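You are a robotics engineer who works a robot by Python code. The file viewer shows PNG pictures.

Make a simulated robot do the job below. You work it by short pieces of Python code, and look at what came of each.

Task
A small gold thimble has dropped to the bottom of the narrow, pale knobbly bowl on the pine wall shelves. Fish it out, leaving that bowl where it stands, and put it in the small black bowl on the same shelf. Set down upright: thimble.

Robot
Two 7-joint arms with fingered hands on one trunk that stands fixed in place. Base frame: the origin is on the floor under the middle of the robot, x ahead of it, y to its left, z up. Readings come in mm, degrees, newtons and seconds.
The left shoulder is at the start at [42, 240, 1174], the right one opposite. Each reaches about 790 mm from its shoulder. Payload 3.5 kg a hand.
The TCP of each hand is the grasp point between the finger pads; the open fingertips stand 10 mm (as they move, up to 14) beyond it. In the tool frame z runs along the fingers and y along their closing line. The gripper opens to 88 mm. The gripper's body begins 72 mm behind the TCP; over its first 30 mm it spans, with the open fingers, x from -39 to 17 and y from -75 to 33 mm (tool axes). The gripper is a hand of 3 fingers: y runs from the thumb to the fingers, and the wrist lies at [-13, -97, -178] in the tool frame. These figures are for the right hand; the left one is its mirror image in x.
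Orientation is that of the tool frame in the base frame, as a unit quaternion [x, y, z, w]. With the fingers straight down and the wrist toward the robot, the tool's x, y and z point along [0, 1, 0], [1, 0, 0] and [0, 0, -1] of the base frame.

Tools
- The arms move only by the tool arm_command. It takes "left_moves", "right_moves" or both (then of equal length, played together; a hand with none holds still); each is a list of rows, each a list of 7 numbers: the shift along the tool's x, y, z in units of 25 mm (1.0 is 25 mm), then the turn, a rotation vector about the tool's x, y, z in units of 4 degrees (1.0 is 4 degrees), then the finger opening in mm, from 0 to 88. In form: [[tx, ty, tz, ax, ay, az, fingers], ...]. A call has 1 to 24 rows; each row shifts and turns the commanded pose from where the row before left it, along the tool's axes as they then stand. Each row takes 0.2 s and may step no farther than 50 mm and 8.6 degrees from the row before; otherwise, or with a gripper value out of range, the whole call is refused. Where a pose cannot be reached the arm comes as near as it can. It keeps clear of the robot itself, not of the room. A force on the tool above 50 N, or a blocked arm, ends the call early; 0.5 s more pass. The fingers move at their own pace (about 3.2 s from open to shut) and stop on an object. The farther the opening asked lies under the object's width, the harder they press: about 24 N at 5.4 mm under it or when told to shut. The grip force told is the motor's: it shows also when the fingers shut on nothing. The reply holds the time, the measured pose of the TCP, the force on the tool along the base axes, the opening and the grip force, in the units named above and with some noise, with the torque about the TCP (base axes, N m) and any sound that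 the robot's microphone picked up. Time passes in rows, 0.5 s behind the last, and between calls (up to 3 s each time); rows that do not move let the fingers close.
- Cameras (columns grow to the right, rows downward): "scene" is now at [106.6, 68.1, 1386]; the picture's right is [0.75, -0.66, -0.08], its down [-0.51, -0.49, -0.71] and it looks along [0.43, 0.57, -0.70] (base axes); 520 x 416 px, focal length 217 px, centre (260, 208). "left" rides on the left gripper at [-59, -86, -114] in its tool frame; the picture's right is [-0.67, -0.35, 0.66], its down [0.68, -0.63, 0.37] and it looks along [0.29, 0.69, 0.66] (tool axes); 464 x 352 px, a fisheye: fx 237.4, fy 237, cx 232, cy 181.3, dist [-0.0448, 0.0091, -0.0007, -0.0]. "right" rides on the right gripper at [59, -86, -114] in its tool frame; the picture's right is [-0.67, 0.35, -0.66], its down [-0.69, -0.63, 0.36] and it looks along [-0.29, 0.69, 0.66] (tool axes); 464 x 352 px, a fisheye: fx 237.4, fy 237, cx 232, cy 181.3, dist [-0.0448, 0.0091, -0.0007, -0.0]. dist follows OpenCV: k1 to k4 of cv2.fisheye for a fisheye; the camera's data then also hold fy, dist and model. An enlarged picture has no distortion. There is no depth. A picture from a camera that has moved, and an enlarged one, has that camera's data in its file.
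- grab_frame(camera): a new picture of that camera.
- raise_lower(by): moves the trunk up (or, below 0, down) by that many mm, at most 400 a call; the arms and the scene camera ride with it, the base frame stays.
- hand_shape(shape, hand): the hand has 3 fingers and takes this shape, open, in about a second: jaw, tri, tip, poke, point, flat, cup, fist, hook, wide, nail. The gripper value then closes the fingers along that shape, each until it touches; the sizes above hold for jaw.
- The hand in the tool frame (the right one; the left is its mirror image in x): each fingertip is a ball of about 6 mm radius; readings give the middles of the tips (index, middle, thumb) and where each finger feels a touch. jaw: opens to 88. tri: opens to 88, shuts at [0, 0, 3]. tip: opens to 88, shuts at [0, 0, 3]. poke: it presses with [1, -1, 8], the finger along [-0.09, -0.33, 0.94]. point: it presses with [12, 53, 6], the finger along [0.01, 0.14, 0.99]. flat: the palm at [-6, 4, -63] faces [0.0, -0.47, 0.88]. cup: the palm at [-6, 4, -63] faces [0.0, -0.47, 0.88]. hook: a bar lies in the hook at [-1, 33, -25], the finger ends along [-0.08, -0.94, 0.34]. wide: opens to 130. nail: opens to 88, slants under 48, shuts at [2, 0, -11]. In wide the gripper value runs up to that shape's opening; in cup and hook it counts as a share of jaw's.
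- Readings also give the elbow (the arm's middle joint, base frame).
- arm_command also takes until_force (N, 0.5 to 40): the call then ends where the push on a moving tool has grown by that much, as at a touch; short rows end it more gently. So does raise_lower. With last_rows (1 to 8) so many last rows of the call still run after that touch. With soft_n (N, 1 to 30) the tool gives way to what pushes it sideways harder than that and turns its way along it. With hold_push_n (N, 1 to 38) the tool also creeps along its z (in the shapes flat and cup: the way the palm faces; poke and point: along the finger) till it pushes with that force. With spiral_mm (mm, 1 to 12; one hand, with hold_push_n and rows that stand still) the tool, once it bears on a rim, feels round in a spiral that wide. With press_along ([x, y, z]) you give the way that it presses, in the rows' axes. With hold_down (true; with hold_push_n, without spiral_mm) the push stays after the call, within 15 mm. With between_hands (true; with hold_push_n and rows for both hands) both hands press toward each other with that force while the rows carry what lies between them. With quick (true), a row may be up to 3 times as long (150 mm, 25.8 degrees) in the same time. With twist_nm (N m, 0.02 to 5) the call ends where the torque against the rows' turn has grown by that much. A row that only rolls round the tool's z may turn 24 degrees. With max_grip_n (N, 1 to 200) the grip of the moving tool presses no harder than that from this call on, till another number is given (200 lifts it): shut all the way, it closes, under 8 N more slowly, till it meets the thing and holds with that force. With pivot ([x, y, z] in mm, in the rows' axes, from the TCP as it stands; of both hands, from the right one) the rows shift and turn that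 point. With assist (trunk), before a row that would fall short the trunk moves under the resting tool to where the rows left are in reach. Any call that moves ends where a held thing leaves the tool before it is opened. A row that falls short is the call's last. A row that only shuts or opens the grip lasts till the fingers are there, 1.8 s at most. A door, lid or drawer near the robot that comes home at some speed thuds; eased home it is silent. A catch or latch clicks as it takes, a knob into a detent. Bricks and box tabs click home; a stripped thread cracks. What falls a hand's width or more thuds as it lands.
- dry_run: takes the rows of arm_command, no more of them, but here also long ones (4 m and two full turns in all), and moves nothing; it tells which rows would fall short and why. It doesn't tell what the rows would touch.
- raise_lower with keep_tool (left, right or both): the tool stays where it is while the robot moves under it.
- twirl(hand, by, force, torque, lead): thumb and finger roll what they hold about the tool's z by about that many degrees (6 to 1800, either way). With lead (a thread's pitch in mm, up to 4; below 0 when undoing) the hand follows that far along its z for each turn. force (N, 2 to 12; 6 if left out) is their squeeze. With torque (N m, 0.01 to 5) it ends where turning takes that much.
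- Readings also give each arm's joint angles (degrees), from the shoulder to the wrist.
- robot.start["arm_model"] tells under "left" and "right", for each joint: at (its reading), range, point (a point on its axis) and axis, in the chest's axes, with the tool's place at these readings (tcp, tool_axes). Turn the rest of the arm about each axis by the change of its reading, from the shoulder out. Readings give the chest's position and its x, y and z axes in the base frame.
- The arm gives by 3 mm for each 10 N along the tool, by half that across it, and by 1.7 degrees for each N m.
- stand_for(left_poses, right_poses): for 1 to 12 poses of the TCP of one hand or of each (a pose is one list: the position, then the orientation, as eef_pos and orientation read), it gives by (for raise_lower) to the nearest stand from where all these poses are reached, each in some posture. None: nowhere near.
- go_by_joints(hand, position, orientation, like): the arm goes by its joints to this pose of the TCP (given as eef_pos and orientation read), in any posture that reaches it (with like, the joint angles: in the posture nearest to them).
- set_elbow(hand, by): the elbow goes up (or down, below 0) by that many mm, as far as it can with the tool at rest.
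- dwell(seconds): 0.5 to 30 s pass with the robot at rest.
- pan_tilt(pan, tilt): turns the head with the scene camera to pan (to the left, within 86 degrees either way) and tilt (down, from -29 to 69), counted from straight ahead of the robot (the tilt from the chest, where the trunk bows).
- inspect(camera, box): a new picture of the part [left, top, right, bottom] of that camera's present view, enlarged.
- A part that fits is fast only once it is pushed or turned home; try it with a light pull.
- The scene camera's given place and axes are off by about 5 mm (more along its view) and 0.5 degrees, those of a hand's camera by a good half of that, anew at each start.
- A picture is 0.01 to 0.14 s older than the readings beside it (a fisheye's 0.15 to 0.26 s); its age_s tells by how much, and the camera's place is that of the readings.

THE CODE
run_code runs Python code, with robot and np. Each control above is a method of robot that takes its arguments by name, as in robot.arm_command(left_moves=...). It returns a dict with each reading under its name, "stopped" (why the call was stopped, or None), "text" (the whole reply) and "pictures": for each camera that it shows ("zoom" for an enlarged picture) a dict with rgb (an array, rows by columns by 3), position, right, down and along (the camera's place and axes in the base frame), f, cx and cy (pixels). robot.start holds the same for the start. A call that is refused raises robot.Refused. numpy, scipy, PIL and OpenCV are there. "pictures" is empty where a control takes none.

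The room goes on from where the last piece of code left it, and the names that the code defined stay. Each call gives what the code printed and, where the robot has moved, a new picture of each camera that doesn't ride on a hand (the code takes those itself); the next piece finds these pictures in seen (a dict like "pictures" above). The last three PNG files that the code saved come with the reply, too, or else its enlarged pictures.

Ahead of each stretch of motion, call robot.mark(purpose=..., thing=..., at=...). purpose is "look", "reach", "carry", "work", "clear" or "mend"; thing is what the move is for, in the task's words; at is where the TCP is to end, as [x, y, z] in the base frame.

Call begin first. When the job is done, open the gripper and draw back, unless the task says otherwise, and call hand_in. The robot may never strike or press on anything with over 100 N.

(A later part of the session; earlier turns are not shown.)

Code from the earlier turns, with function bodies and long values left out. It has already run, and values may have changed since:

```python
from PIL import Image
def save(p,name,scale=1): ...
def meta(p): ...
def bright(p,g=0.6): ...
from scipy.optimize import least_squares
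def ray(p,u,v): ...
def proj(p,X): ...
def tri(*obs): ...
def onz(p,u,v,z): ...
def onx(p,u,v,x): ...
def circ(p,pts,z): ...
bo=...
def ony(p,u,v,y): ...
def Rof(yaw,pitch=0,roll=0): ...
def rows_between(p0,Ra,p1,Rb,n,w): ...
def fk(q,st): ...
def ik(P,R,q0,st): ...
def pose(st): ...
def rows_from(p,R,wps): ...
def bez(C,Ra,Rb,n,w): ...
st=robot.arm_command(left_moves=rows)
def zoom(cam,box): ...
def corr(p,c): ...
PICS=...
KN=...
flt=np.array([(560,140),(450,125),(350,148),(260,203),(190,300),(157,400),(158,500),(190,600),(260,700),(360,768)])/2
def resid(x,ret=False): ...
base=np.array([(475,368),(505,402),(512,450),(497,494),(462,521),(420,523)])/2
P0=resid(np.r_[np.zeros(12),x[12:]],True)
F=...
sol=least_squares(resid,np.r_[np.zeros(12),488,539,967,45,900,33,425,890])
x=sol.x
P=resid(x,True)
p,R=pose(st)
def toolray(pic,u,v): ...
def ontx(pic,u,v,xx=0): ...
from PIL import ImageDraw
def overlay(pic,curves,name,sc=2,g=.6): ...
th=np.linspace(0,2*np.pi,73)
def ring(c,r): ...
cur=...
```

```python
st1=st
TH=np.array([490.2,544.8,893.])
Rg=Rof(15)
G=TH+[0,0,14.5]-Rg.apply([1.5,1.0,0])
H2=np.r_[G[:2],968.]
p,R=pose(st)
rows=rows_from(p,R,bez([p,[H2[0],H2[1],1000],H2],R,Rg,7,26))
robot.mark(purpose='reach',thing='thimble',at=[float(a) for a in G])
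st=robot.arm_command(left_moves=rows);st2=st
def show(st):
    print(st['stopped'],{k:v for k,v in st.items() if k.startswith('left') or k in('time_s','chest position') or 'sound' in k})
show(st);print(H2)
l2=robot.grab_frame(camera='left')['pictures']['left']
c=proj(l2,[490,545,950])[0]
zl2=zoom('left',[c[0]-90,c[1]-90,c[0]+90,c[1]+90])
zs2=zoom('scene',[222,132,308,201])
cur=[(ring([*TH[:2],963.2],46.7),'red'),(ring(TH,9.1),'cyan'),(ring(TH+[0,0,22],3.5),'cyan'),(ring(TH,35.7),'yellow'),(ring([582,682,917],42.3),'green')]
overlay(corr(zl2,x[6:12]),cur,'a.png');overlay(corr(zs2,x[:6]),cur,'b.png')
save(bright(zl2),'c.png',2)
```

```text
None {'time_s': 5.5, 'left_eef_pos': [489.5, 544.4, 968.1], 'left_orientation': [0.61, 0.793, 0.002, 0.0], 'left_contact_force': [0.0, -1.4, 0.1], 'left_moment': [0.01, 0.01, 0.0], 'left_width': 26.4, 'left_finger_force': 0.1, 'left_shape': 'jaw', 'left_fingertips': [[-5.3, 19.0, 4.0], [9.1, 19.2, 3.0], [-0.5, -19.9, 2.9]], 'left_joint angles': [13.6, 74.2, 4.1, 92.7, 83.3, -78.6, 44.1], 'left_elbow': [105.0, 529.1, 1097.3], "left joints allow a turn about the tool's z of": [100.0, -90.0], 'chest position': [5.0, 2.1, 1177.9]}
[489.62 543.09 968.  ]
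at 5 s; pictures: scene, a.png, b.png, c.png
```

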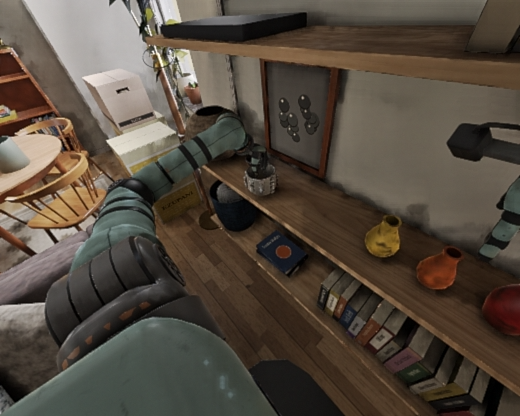

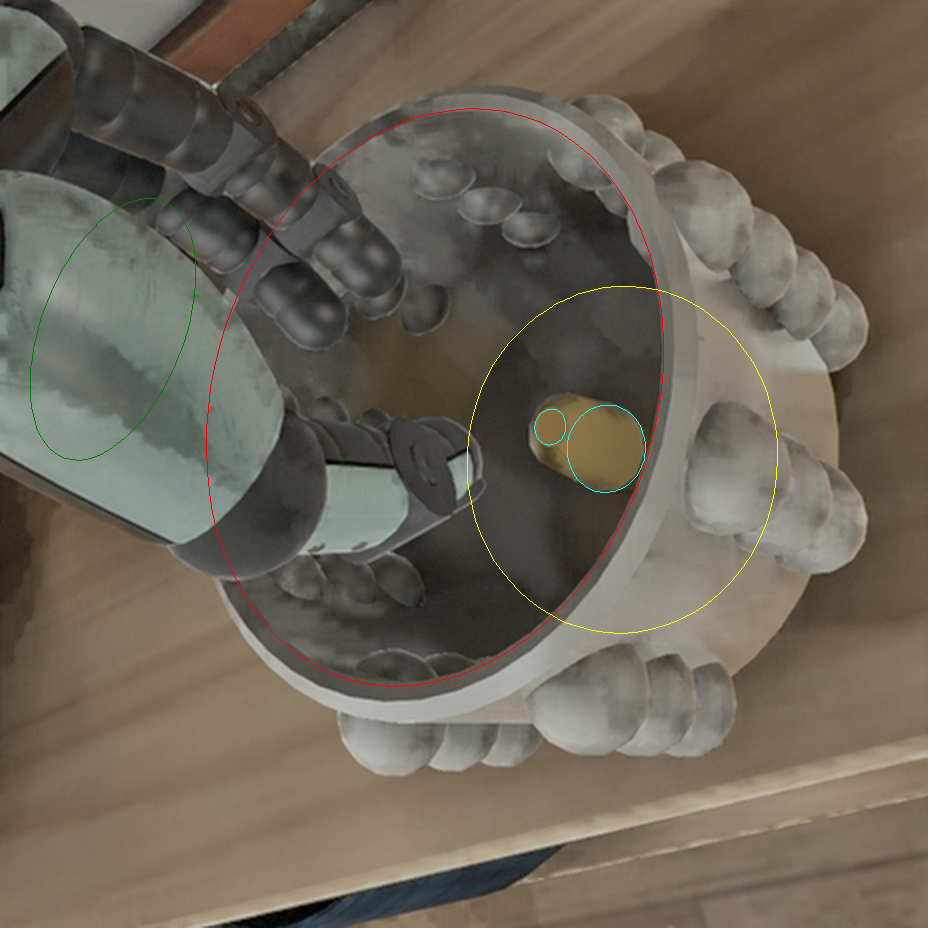

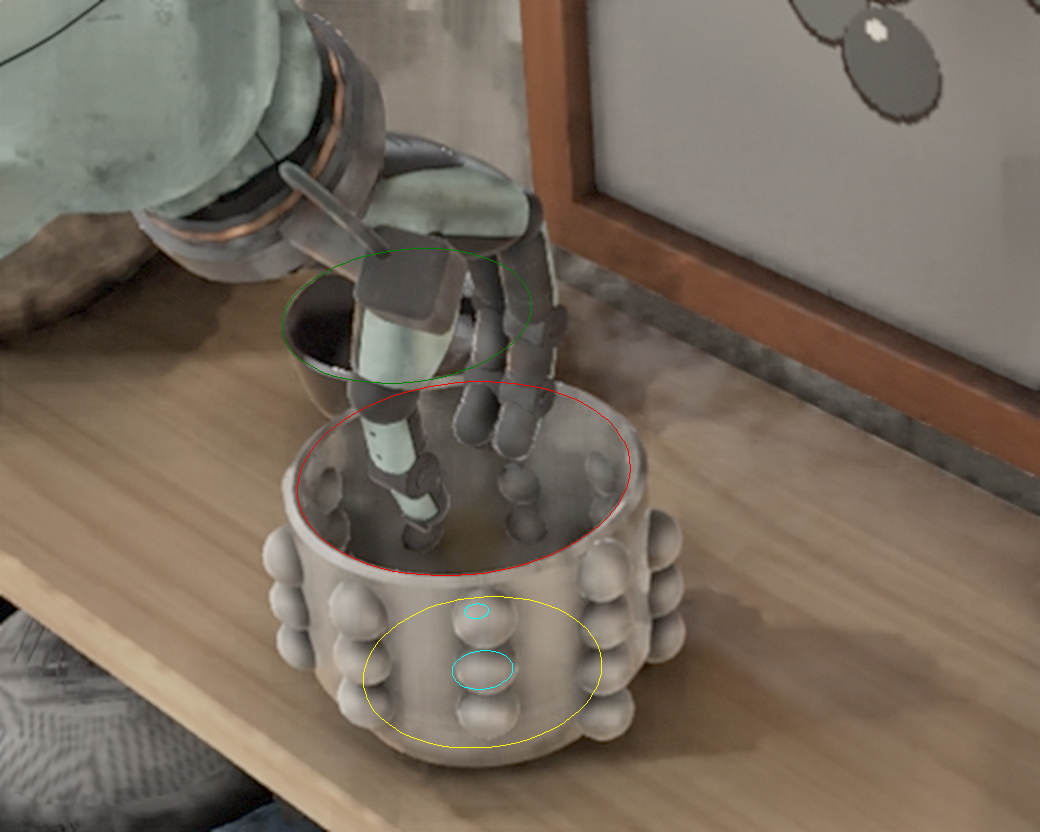

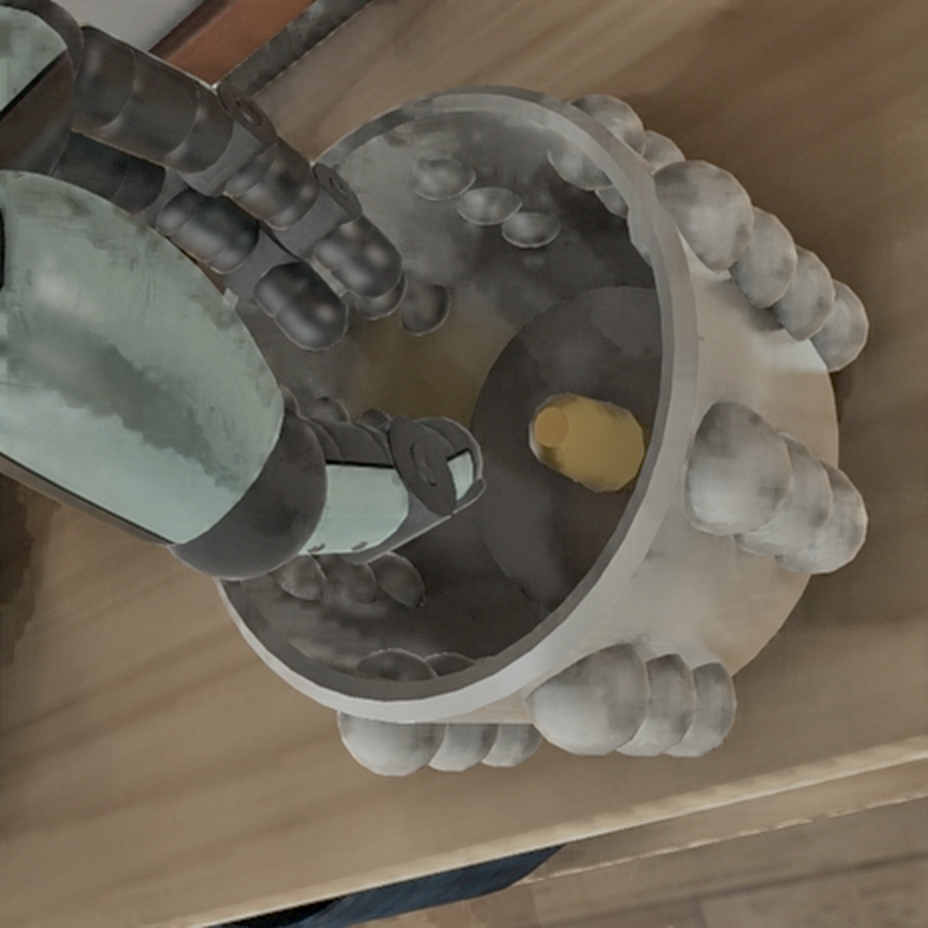

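```python
p,R=pose(st)
n=12
wps=[(np.r_[p[:2]+(G[:2]-p[:2])*min(1,i/3),p[2]+(G[2]-p[2])*i/n],Rg,26) for i in range(1,n+1)]
st=robot.arm_command(left_moves=rows_from(p,R,wps),until_force=3);st3=st
show(st);print(G)
def look(cur,ctr,half=90,sbox=[222,132,308,201]):
    l=robot.grab_frame(camera='left')['pictures']['left']
    c=proj(l,ctr)[0]
    zl=zoom('left',[max(0,c[0]-half),max(0,c[1]-half),min(464,c[0]+half),min(352,c[1]+half)]);zs=zoom('scene',sbox)
    overlay(corr(zl,x[6:12]),cur,'a.png');overlay(corr(zs,x[:6]),cur,'b.png')
    return l,zl,zs
l3,zl3,zs3=look(cur,[490,545,930])
c=proj(l3,TH+[0,0,10])[0];zt3=zoom('left',[c[0]-45,c[1]-45,c[0]+45,c[1]+45]);save(bright(zt3),'c.png',2)
```

```text
stopped in row 11 (left hand): the force on the tool changed by as much as was asked; the commanded pose now lies on the row's line, as far along as the tool got {'time_s': 8.1, 'left_eef_pos': [489.4, 542.3, 922.5], 'left_orientation': [0.606, 0.795, 0.0, -0.001], 'left_contact_force': [-0.7, 0.3, 1.3], 'left_moment': [-0.02, 0.04, 0.01], 'left_width': 23.6, 'left_finger_force': 0.1, 'left_shape': 'jaw', 'left_fingertips': [[-5.3, 19.0, 4.0], [9.3, 18.3, 2.5], [0.0, -19.0, 3.4]], 'left_touch': [None, [10.4, 47.3, -26.6], [-2.1, -39.7, -37.3]], 'left_joint angles': [12.5, 70.0, 1.6, 91.1, 77.4, -74.0, 42.6], 'left_elbow': [102.9, 518.3, 1072.9], "left joints allow a turn about the tool's z of": [90.0, -90.0], 'chest position': [5.0, 1.9, 1177.8]}
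[489.62 543.09 907.5 ]
at 8 s; pictures: scene, a.png, b.png, c.png
```

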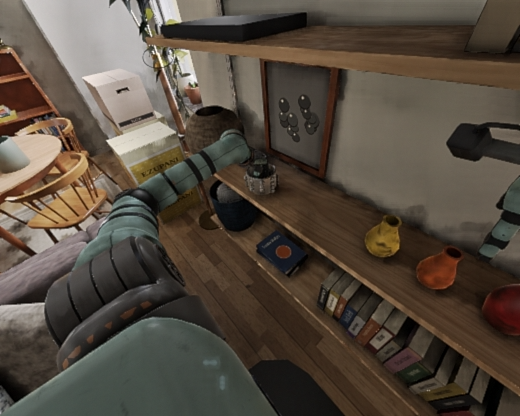

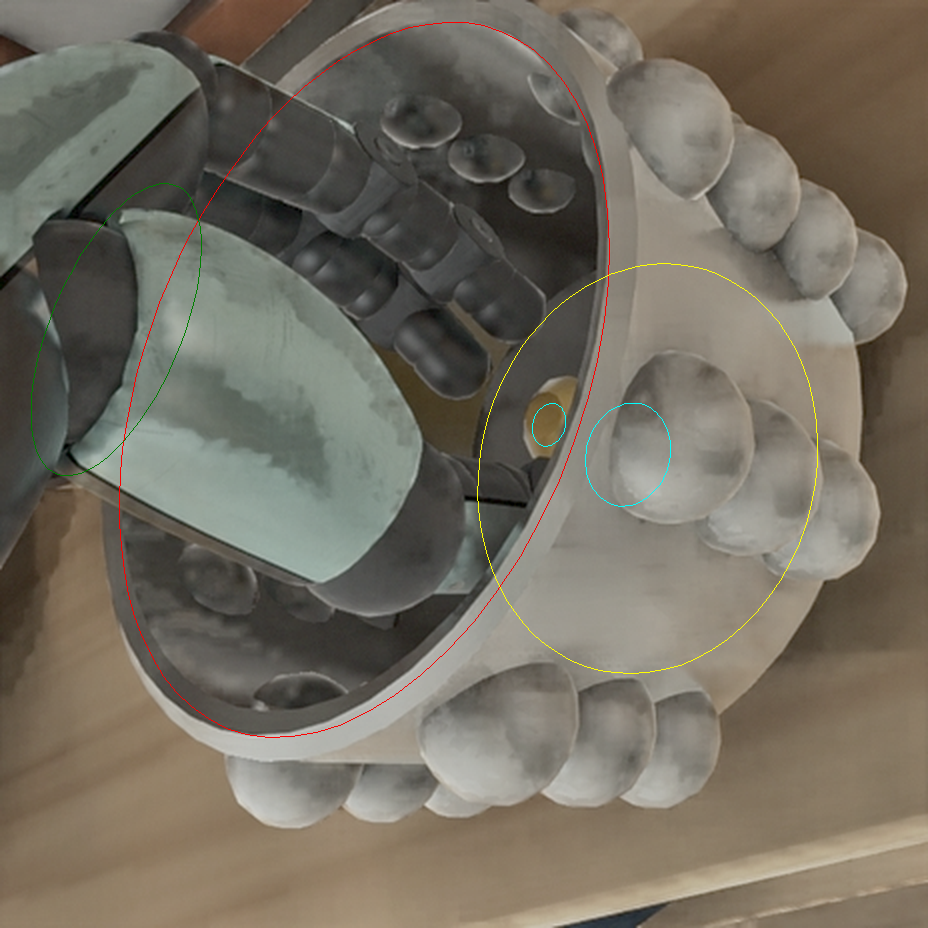

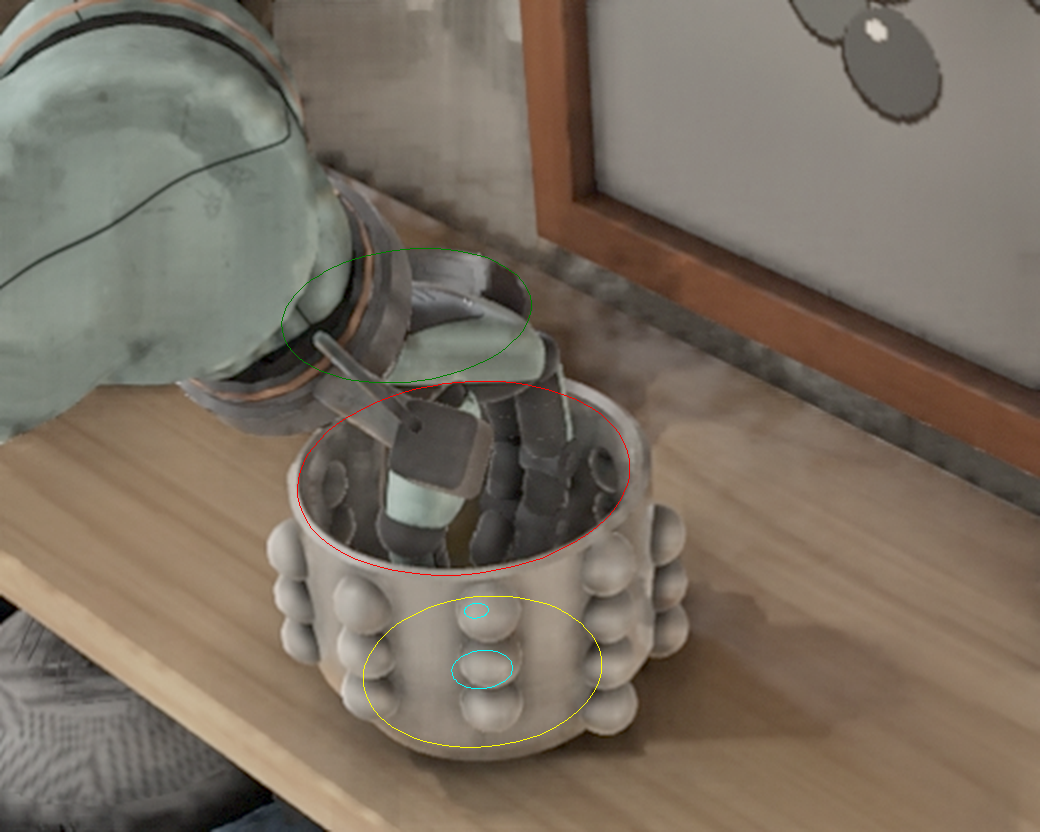

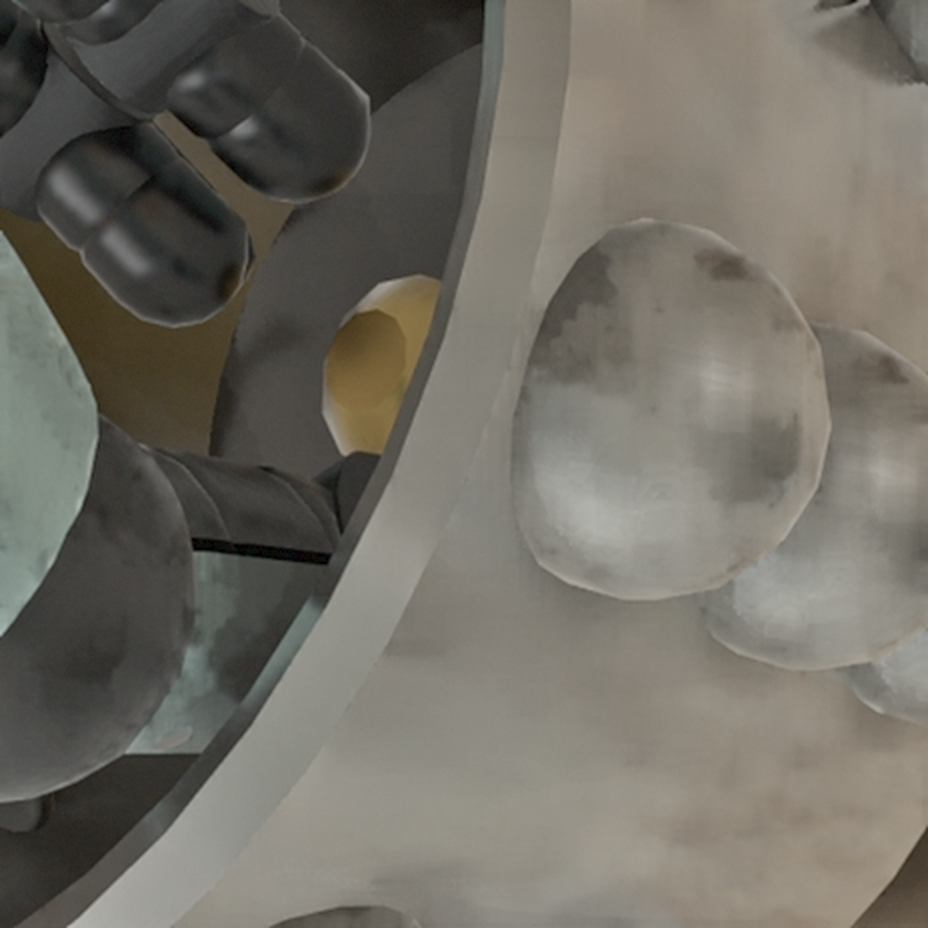

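```python
p,R=pose(st)
L3=corr(zl3,x[6:12]);T3=corr(zt3,x[6:12])
for z in (913,915,917):
    X=onz(T3,366/2,360/2,z);print(X,R.inv().apply(X-p))
r3=np.array([(300,97),(370,42),(450,21),(520,38),(575,100),(603,200),(602,310),(570,430),(510,550),(430,655),(350,718),(270,733),(200,712),(145,650)])/2
r2=np.array([(340,165),(400,122),(470,107),(540,120),(600,165),(660,270),(674,360),(655,460),(600,560),(520,650),(450,688),(380,701),(310,685),(260,645)])/2
for z in (961,963,965): print(z,circ(L3,r3,z),circ(corr(zl2,x[6:12]),r2,z))
f3=np.array([(480,43),(420,75),(372,113),(285,222),(240,315),(218,390),(210,450)])/2
for z in (891,893,895):
    Q=np.array([onz(T3,u,v,z)[:2] for u,v in f3]);r=least_squares(lambda q:np.hypot(*(Q-q).T)-35.7,[492,545]);print(z,r.x,np.std(r.fun))
print([p+R.apply(t) for t in st['left_touch'] if t])
```

```text
[493.48 546.81 913.  ] [3.26 5.14 9.5 ]
[492.32 545.43 915.  ] [2.23 3.65 7.5 ]
[491.16 544.04 917.  ] [1.21 2.17 5.5 ]
961 (array([492.53, 547.55,  47.81]), np.float64(0.5540242859378353)) (array([490.71, 547.07,  48.55]), np.float64(0.7841013675464235))
963 (array([490.68, 545.3 ,  46.59]), np.float64(0.5399517865339283)) (array([489.54, 545.67,  47.76]), np.float64(0.7713554666289352))
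965 (array([488.84, 543.05,  45.38]), np.float64(0.5258792871300413)) (array([488.36, 544.27,  46.97]), np.float64(0.7586095657114371))
891 [494.3  547.65] 0.06828476456108044
893 [492.84 546.17] 0.0890608168303285
895 [491.38 544.69] 0.12156564649120385
[array([532.3 , 564.83, 949.06]), array([451.74, 529.71, 959.84])]
at 8 s; pictures: none, as the robot has not moved
```

```python
TH=np.array([492.4,545.5,893.])
G=np.r_[(p+R.apply([0.3,0.6,0]))[:2],908.]
wps=[(p,R,20),(np.r_[G[:2],p[2]],R,20)]+[(np.r_[G[:2],p[2]+(G[2]-p[2])*i/6],R,20) for i in range(1,7)]
robot.mark(purpose='reach',thing='thimble',at=[float(a) for a in G])
st=robot.arm_command(left_moves=rows_from(p,R,wps),until_force=3.5);st4=st
show(st);print(G)
cur=[(ring([*TH[:2],963.2],46.7),'red'),(ring(TH,9.1),'cyan'),(ring(TH+[0,0,22],3.5),'cyan'),(ring(TH,35.7),'yellow')]
l4,zl4,zs4=look(cur,[490,545,940],100)
```

```text
stopped in row 2 (left hand): the held thing left the tool; the commanded pose is now the measured one {'time_s': 9.0, 'left_eef_pos': [489.6, 542.3, 922.5], 'left_orientation': [0.606, 0.795, 0.0, 0.001], 'left_contact_force': [-0.2, 0.6, -0.3], 'left_moment': [0.01, -0.03, 0.02], 'left_width': 16.5, 'left_finger_force': 0.1, 'left_shape': 'jaw', 'left_fingertips': [[-5.0, 13.9, 2.5], [9.1, 15.3, 3.5], [-0.1, -13.1, 2.3]], 'left_joint angles': [12.5, 69.9, 1.7, 91.1, 77.3, -73.9, 42.5], 'left_elbow': [102.9, 518.3, 1072.9], "left joints allow a turn about the tool's z of": [90.0, -90.0], 'chest position': [5.1, 2.0, 1177.9]}
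[489.9  542.75 908.  ]
at 9 s; pictures: scene, a.png, b.png
```

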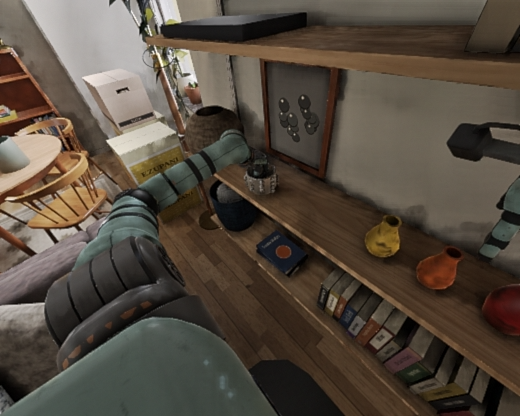

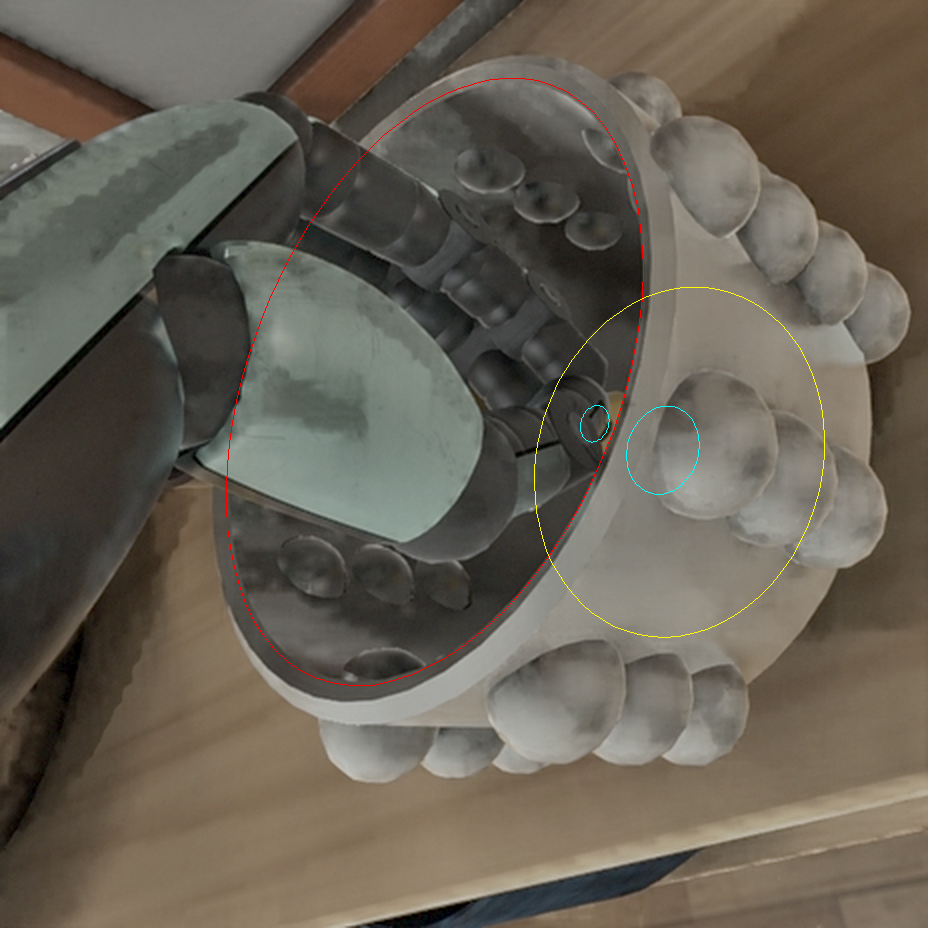

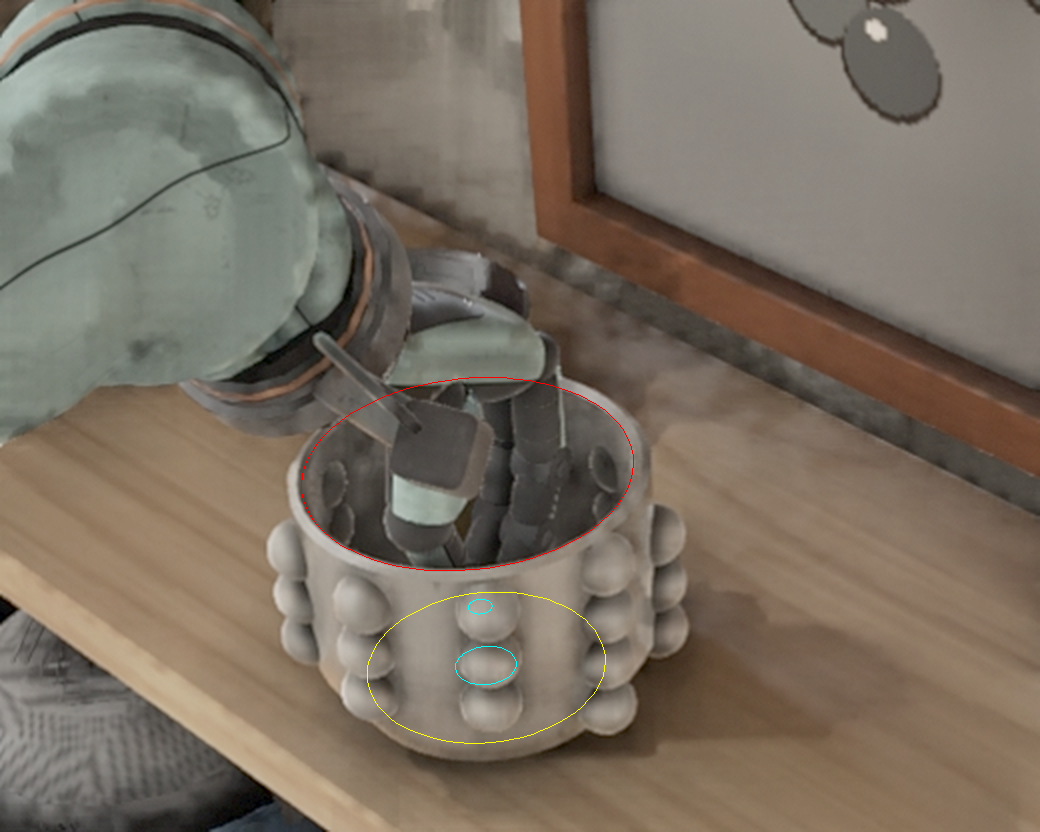

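```python
print(st['text'][:400])
d=robot.dry_run(left_moves=[[0,0,0,0,0,0,20]]);print(d['text'])
g=robot.grab_frame(camera='left');print(g['text'],g.keys())
c=proj(l4,TH+[0,0,30])[0];zt4=zoom('left',[c[0]-45,c[1]-45,c[0]+45,c[1]+45]);save(bright(zt4),'c.png',2)
p,R=pose(st);print(p+R.apply(st['left_fingertips']))
```

```text
time_s: 9.0
left_eef_pos: [489.6, 542.3, 922.5]
left_orientation: [0.606, 0.795, 0.0, 0.001]
left_contact_force: [-0.2, 0.6, -0.3]
left_moment: [0.01, -0.03, 0.02]
left_width: 16.5
left_finger_force: 0.1
left_shape: jaw
left_fingertips: [[-5.0, 13.9, 2.5], [9.1, 15.3, 3.5], [-0.1, -13.1, 2.3]]
left_joint angles: [12.5, 69.9, 1.7, 91.1, 77.3, -73.9, 42.5]
left_elbow: [102.9, 518.3, 1072.9]
right_ee
every row is in reach
left fingertips at the last pose, as now bent (base frame): [[504.0, 541.0, 920.0], [501.0, 555.0, 920.0], [477.0, 539.0, 921.0]]
taken dict_keys(['stopped', 'text', 'taken', 'pictures'])
[[504.33 541.16 920.02]
 [501.95 555.12 919.  ]
 [477.   538.73 920.18]]
at 9 s; pictures: scene, c.png
```

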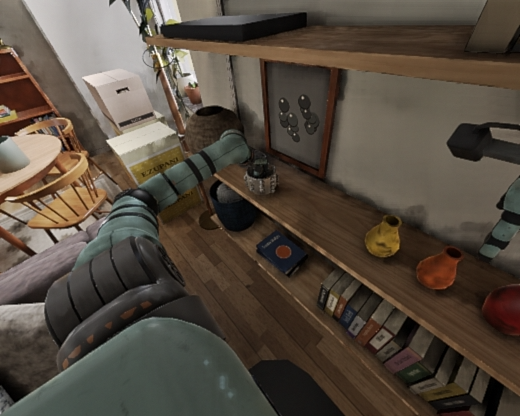

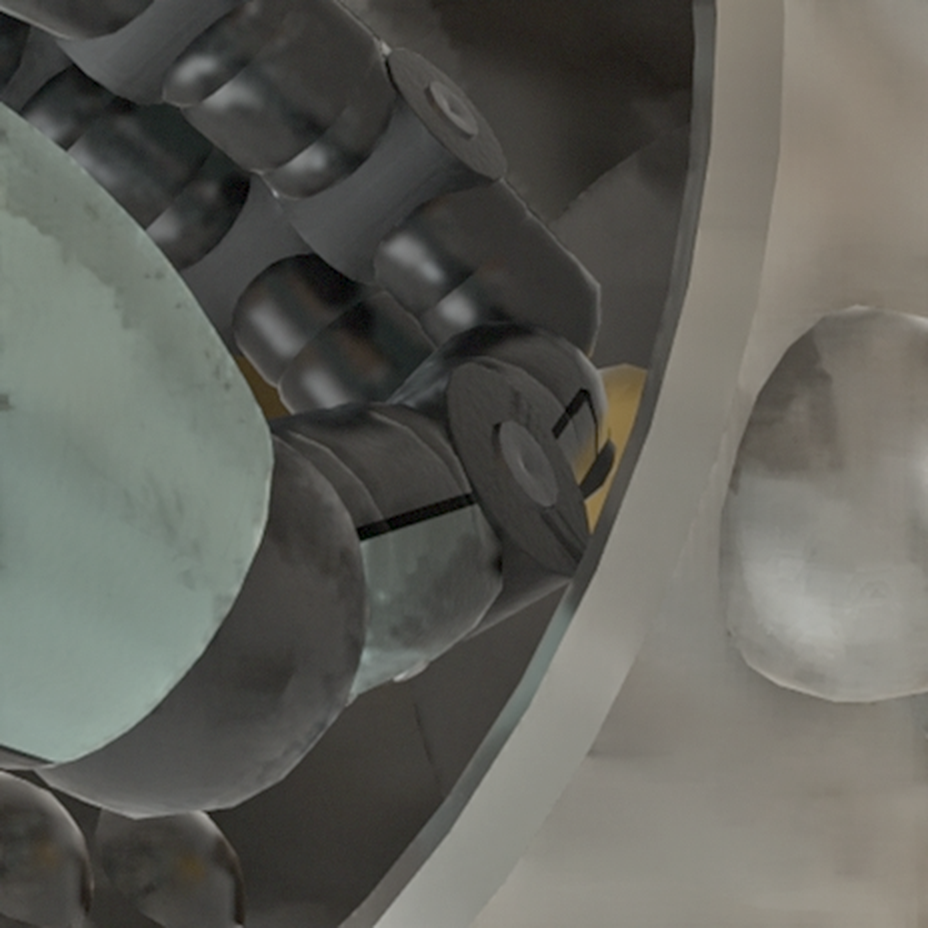

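```python
print(proj(corr(zt4,x[6:12]),p+R.apply(st['left_fingertips']))*2)
st=robot.arm_command(left_moves=[[0,0,0,0,0,0,21]]);show(st)
ft=np.array(st['left_fingertips'])
if 19<=st['left_width']<=22.5 and not st.get('left_touch'):
    p,R=pose(st)
    wps=[(np.r_[G[:2],p[2]+(G[2]-p[2])*i/6],R,21) for i in range(1,7)]
    st=robot.arm_command(left_moves=rows_from(p,R,wps),until_force=3.5);show(st)
st5=st
l5,zl5,zs5=look(cur,[490,545,940],100)
```

```text
[[538.91 263.26]
 [414.49 376.54]
 [638.71 602.2 ]]
None {'time_s': 9.4, 'left_eef_pos': [489.7, 542.4, 922.5], 'left_orientation': [0.606, 0.795, 0.0, 0.001], 'left_contact_force': [0.0, -0.5, -0.1], 'left_mean force': [0.25, 0.4, -0.02], 'left_moment': [0.01, 0.02, 0.0], 'left_width': 20.8, 'left_finger_force': 0.2, 'left_shape': 'jaw', 'left_fingertips': [[-4.4, 15.6, 3.3], [9.6, 16.2, 2.9], [-0.1, -17.1, 2.1]], 'left_touch': [None, None, [-1.9, -39.7, -36.7]], 'left_joint angles': [12.5, 69.9, 1.7, 91.1, 77.3, -73.9, 42.5], 'left_elbow': [102.9, 518.3, 1072.9], "left joints allow a turn about the tool's z of": [90.0, -90.0], 'chest position': [5.2, 2.0, 1177.9]}
at 9 s; pictures: scene, a.png, b.png
```

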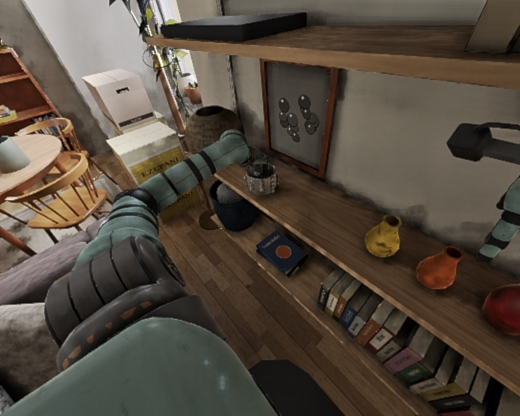

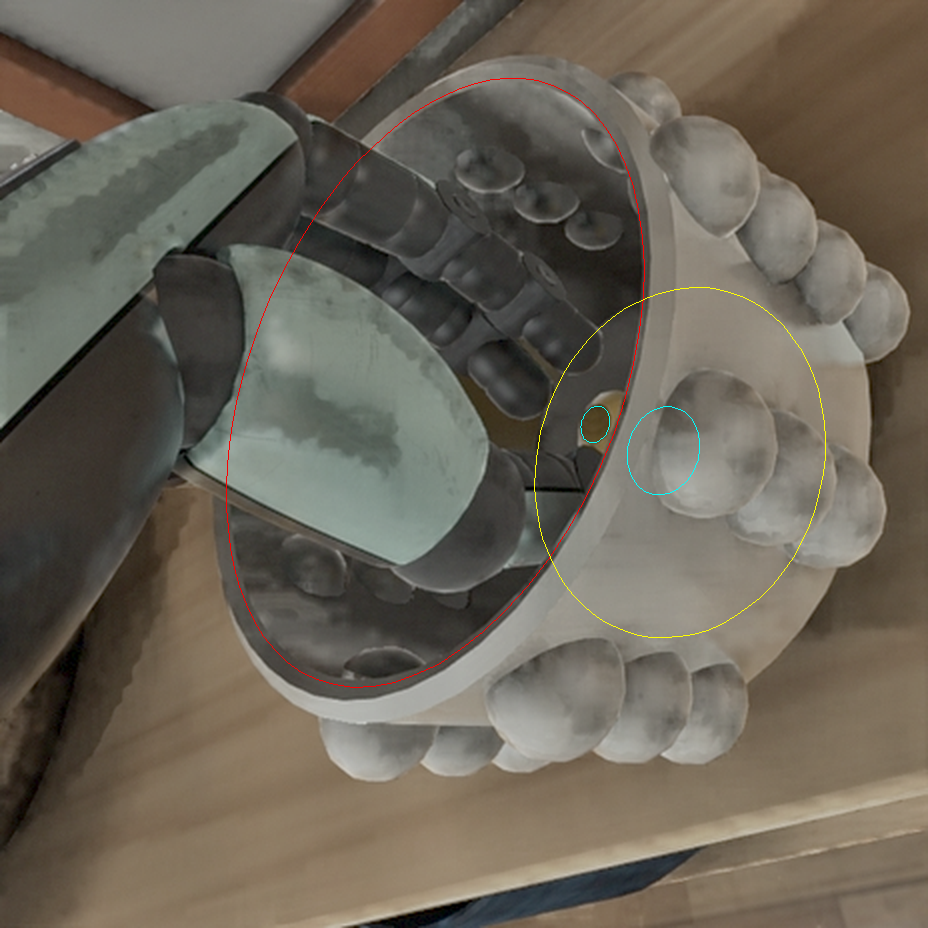

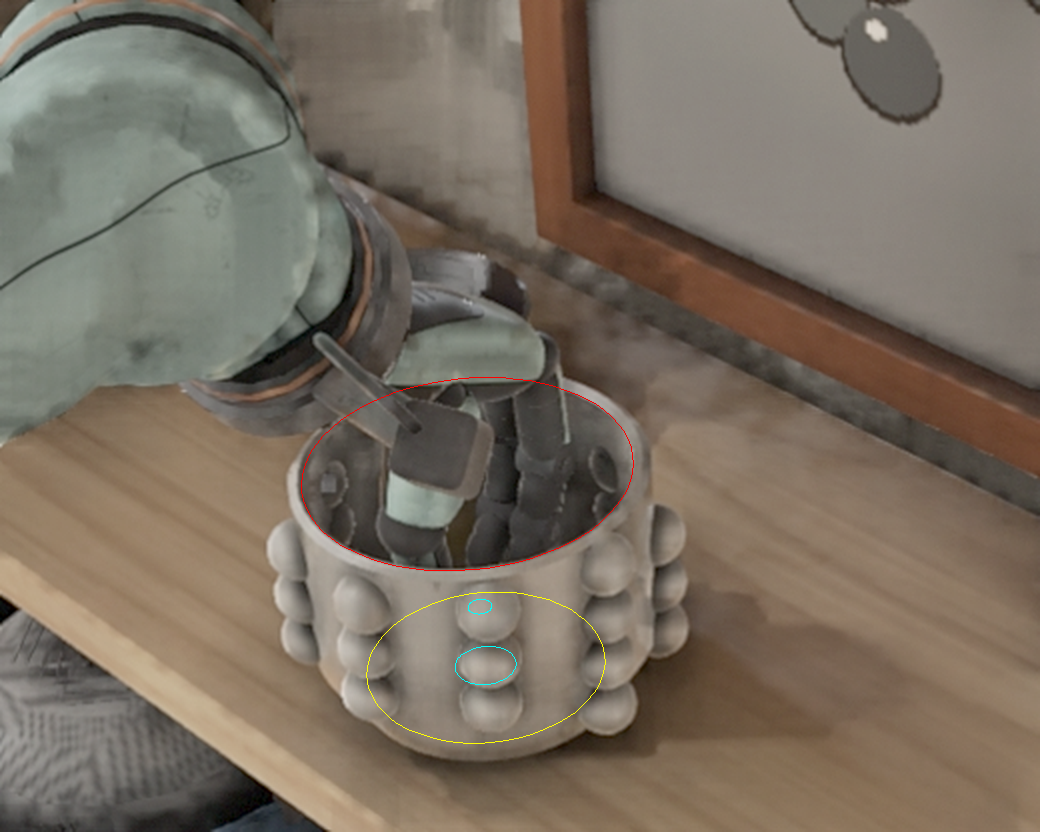

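```python
p,R=pose(st)
G=np.r_[(p+R.apply([0.1,0.9,0]))[:2],908.]
wps=[(np.r_[G[:2],p[2]+(G[2]-p[2])*s],R,21) for s in (0.08,0.25,0.45,0.65,0.85,1)]
st=robot.arm_command(left_moves=rows_from(p,R,wps),until_force=3.5);show(st);print(G)
st6=st
l6,zl6,zs6=look(cur,[490,545,945],105)
```

```text
None {'time_s': 11.1, 'left_eef_pos': [489.8, 542.8, 908.9], 'left_orientation': [0.606, 0.795, -0.001, 0.0], 'left_contact_force': [0.8, 0.8, 0.9], 'left_moment': [0.01, 0.11, 0.01], 'left_width': 20.5, 'left_finger_force': 0.2, 'left_shape': 'jaw', 'left_fingertips': [[-4.4, 15.6, 3.3], [8.9, 16.9, 3.8], [-0.6, -16.4, 2.0]], 'left_touch': [None, [10.2, 45.8, -27.1], [-2.3, -40.0, -42.8]], 'left_joint angles': [12.5, 68.5, 0.8, 90.0, 75.7, -72.4, 41.4], 'left_elbow': [103.1, 516.8, 1066.8], "left joints allow a turn about the tool's z of": [90.0, -100.0], 'chest position': [5.5, 2.0, 1177.9]}
[490.54 542.73 908.  ]
at 11 s; pictures: scene, a.png, b.png
```

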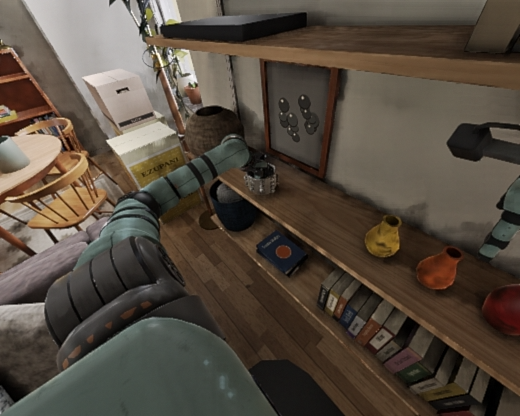

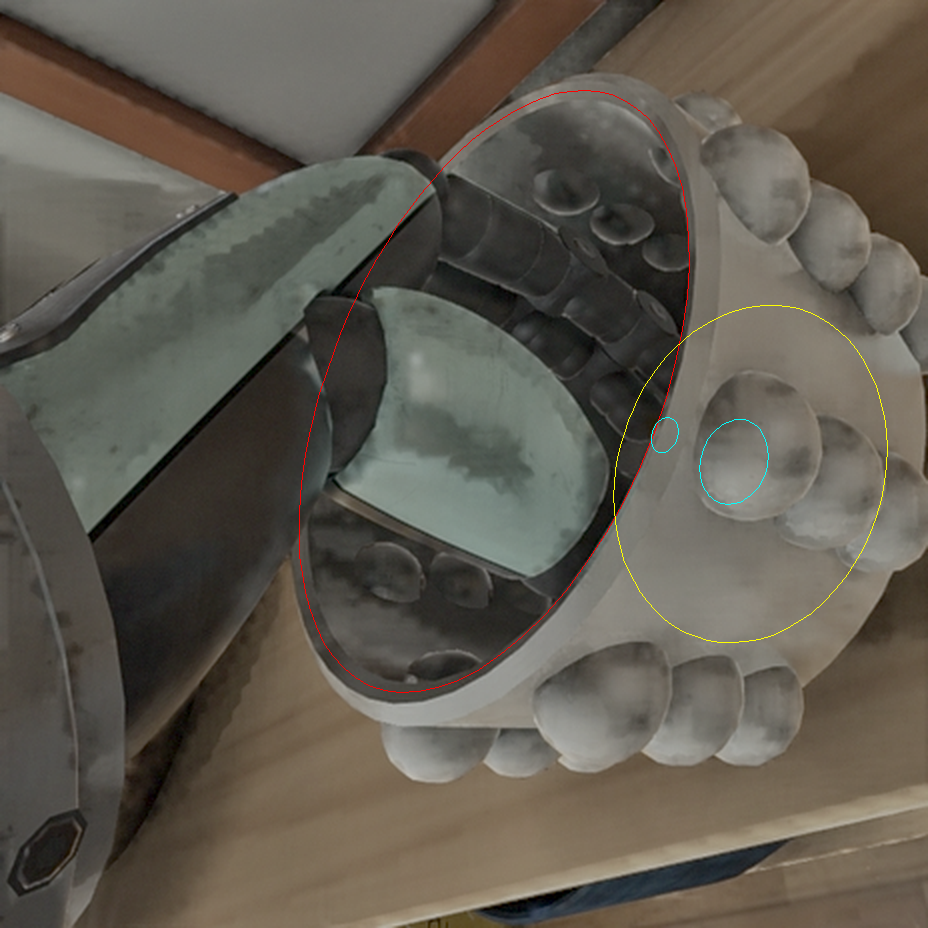

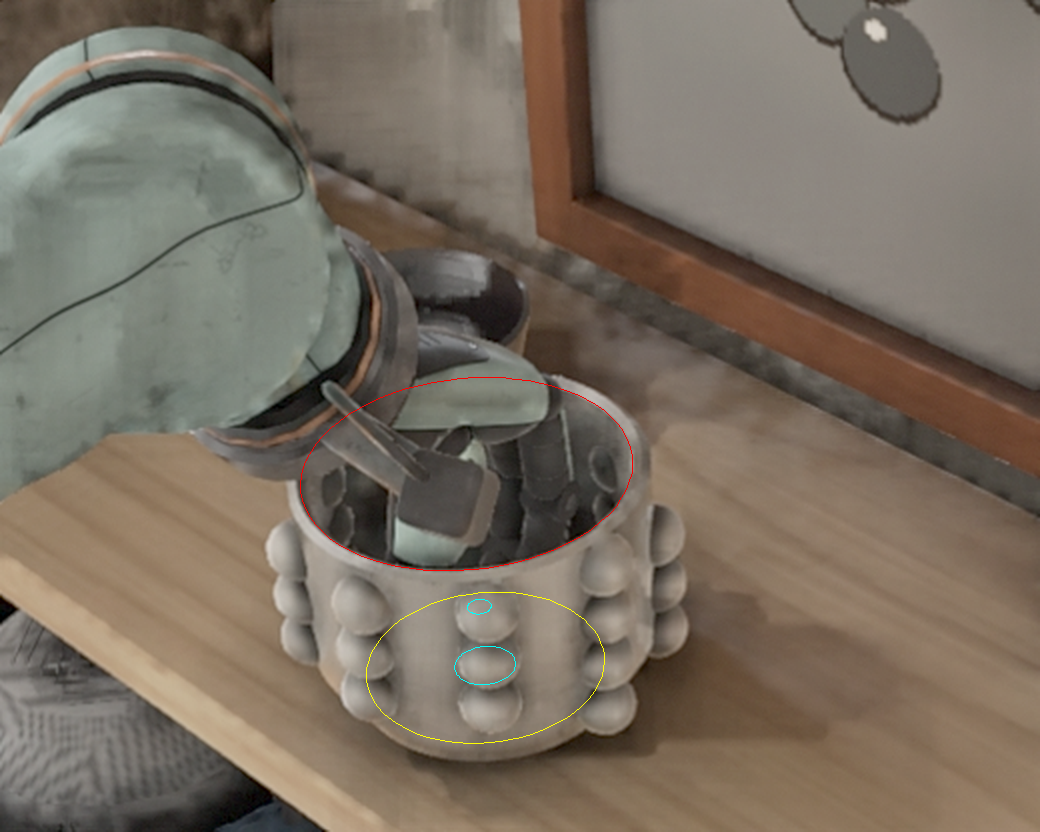

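```python
st=robot.arm_command(left_moves=[[0,0,0,0,0,0,0]],max_grip_n=5);show(st);st7=st
l7,zl7,zs7=look(cur,[490,545,945],105)
```

```text
None {'time_s': 12.4, 'left_eef_pos': [489.3, 542.7, 908.7], 'left_orientation': [0.606, 0.795, 0.0, 0.001], 'left_contact_force': [-0.3, -0.3, 0.2], 'left_mean force': [0.36, 0.22, 0.2], 'left_moment': [0.03, -0.01, 0.02], 'left_width': 9.3, 'left_finger_force': 4.9, 'left_shape': 'jaw', 'left_fingertips': [[-5.4, 9.0, 4.9], [10.3, 10.4, 3.3], [0.9, -11.9, 2.2]], 'left_touch': [[-3.1, 6.8, 4.5], [5.9, 7.0, 4.5], [0.9, -6.2, 3.1]], 'left_joint angles': [12.3, 68.5, 0.9, 90.1, 75.5, -72.2, 41.5], 'left_elbow': [103.1, 516.8, 1066.8], "left joints allow a turn about the tool's z of": [90.0, -100.0], 'chest position': [5.0, 2.0, 1177.9]}
at 12 s; pictures: scene, a.png, b.png
```

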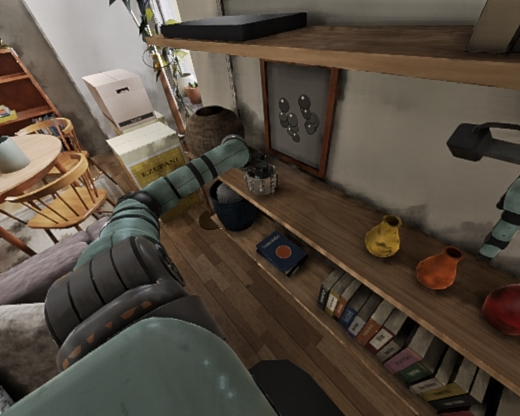

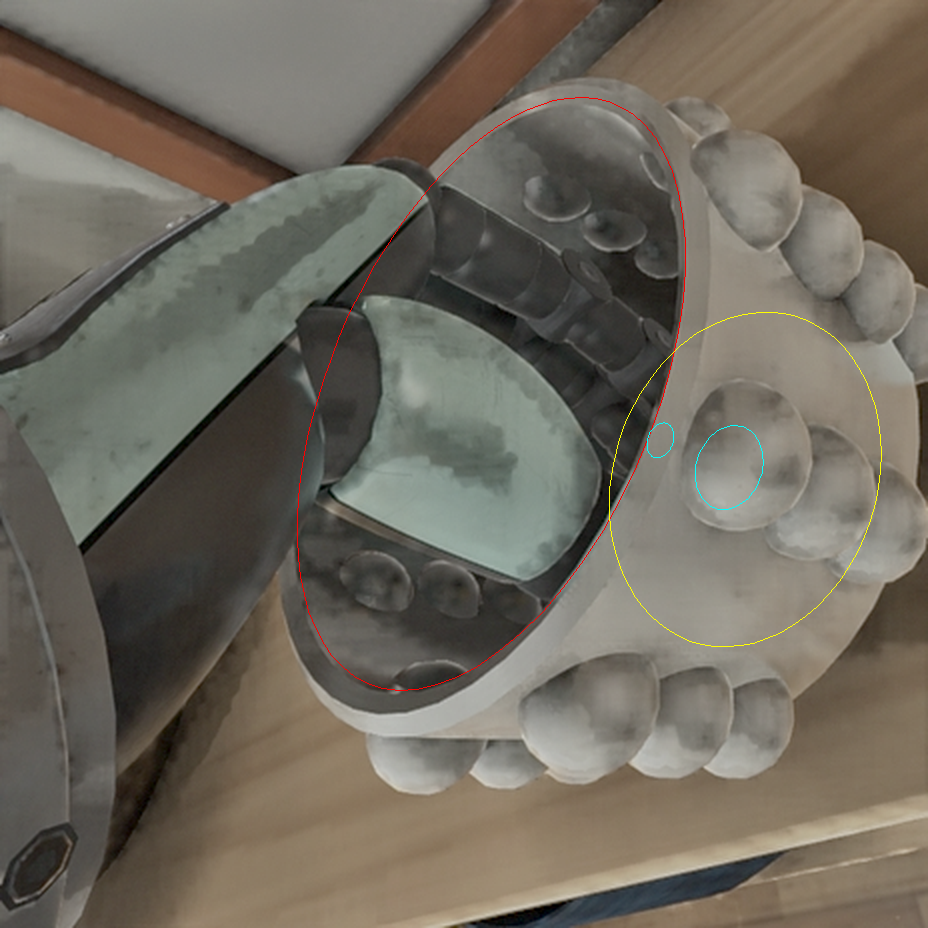

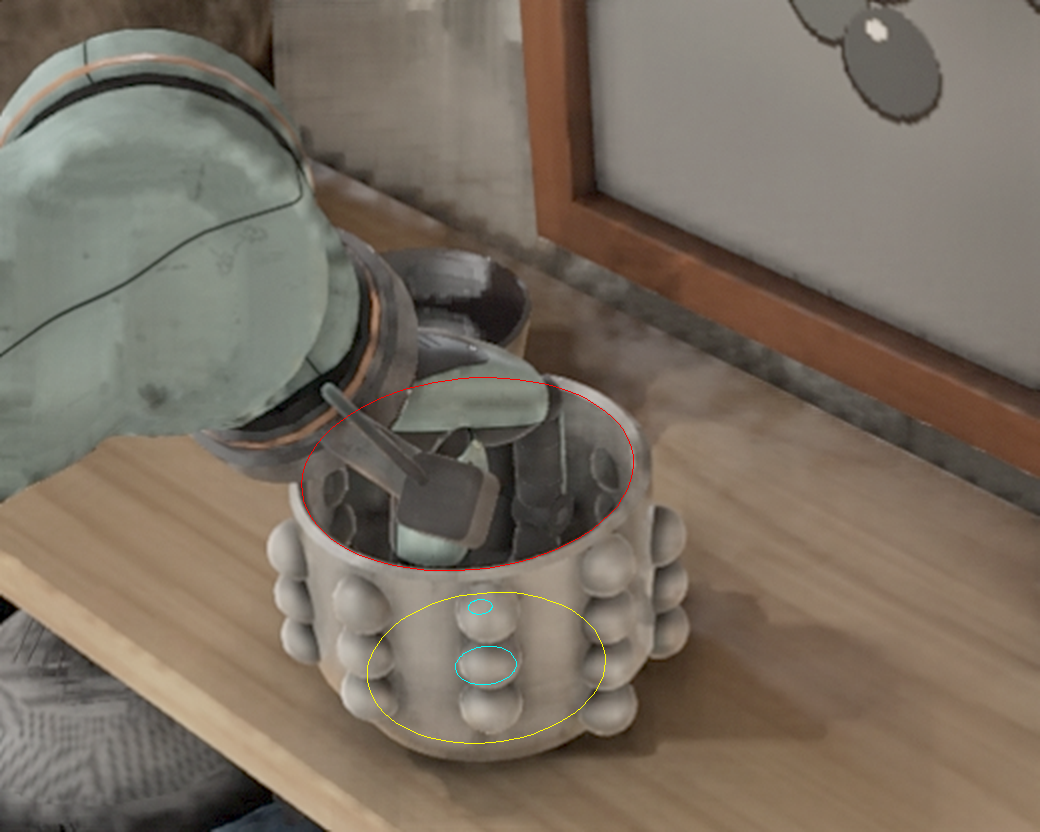

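```python
p,R=pose(st);pg,Rgrip=p,R
U=np.r_[p[0]+0.7,p[1]+0.2,995.]
robot.mark(purpose='carry',thing='thimble',at=[float(a) for a in U])
st=robot.arm_command(left_moves=rows_from(p,R,bez([p,U],R,R,10,0)));show(st);st8=st
p,R=pose(st)
cur2=cur+[(p+R.apply(ring([1.5,1.2,15.7],9.1)),'magenta'),(p+R.apply(ring([1.5,1.2,-6.3],3.5)),'magenta'),(ring([582,682,917],42.3),'green')]
l8,zl8,zs8=look(cur2,p,70)
c=proj(l8,p)[0];zt8=zoom('left',[c[0]-40,c[1]-40,c[0]+40,c[1]+40]);save(bright(zt8),'c.png',2)
```

```text
None {'time_s': 14.7, 'left_eef_pos': [491.5, 542.3, 994.9], 'left_orientation': [0.606, 0.795, 0.001, 0.0], 'left_contact_force': [0.4, -0.5, -0.6], 'left_moment': [0.04, -0.04, 0.02], 'left_width': 8.1, 'left_finger_force': 5.3, 'left_shape': 'jaw', 'left_fingertips': [[-5.4, 9.0, 4.9], [10.3, 10.4, 3.3], [0.6, -12.1, 3.6]], 'left_touch': [[-3.1, 5.6, 3.8], [7.5, 6.2, 4.0], [1.6, -8.0, 3.4]], 'left_joint angles': [15.7, 77.6, 3.5, 92.8, 86.9, -80.8, 46.3], 'left_elbow': [109.1, 531.2, 1117.9], "left joints allow a turn about the tool's z of": [100.0, -90.0], 'chest position': [5.2, 2.0, 1177.9]}
at 15 s; pictures: scene, a.png, b.png, c.png
```

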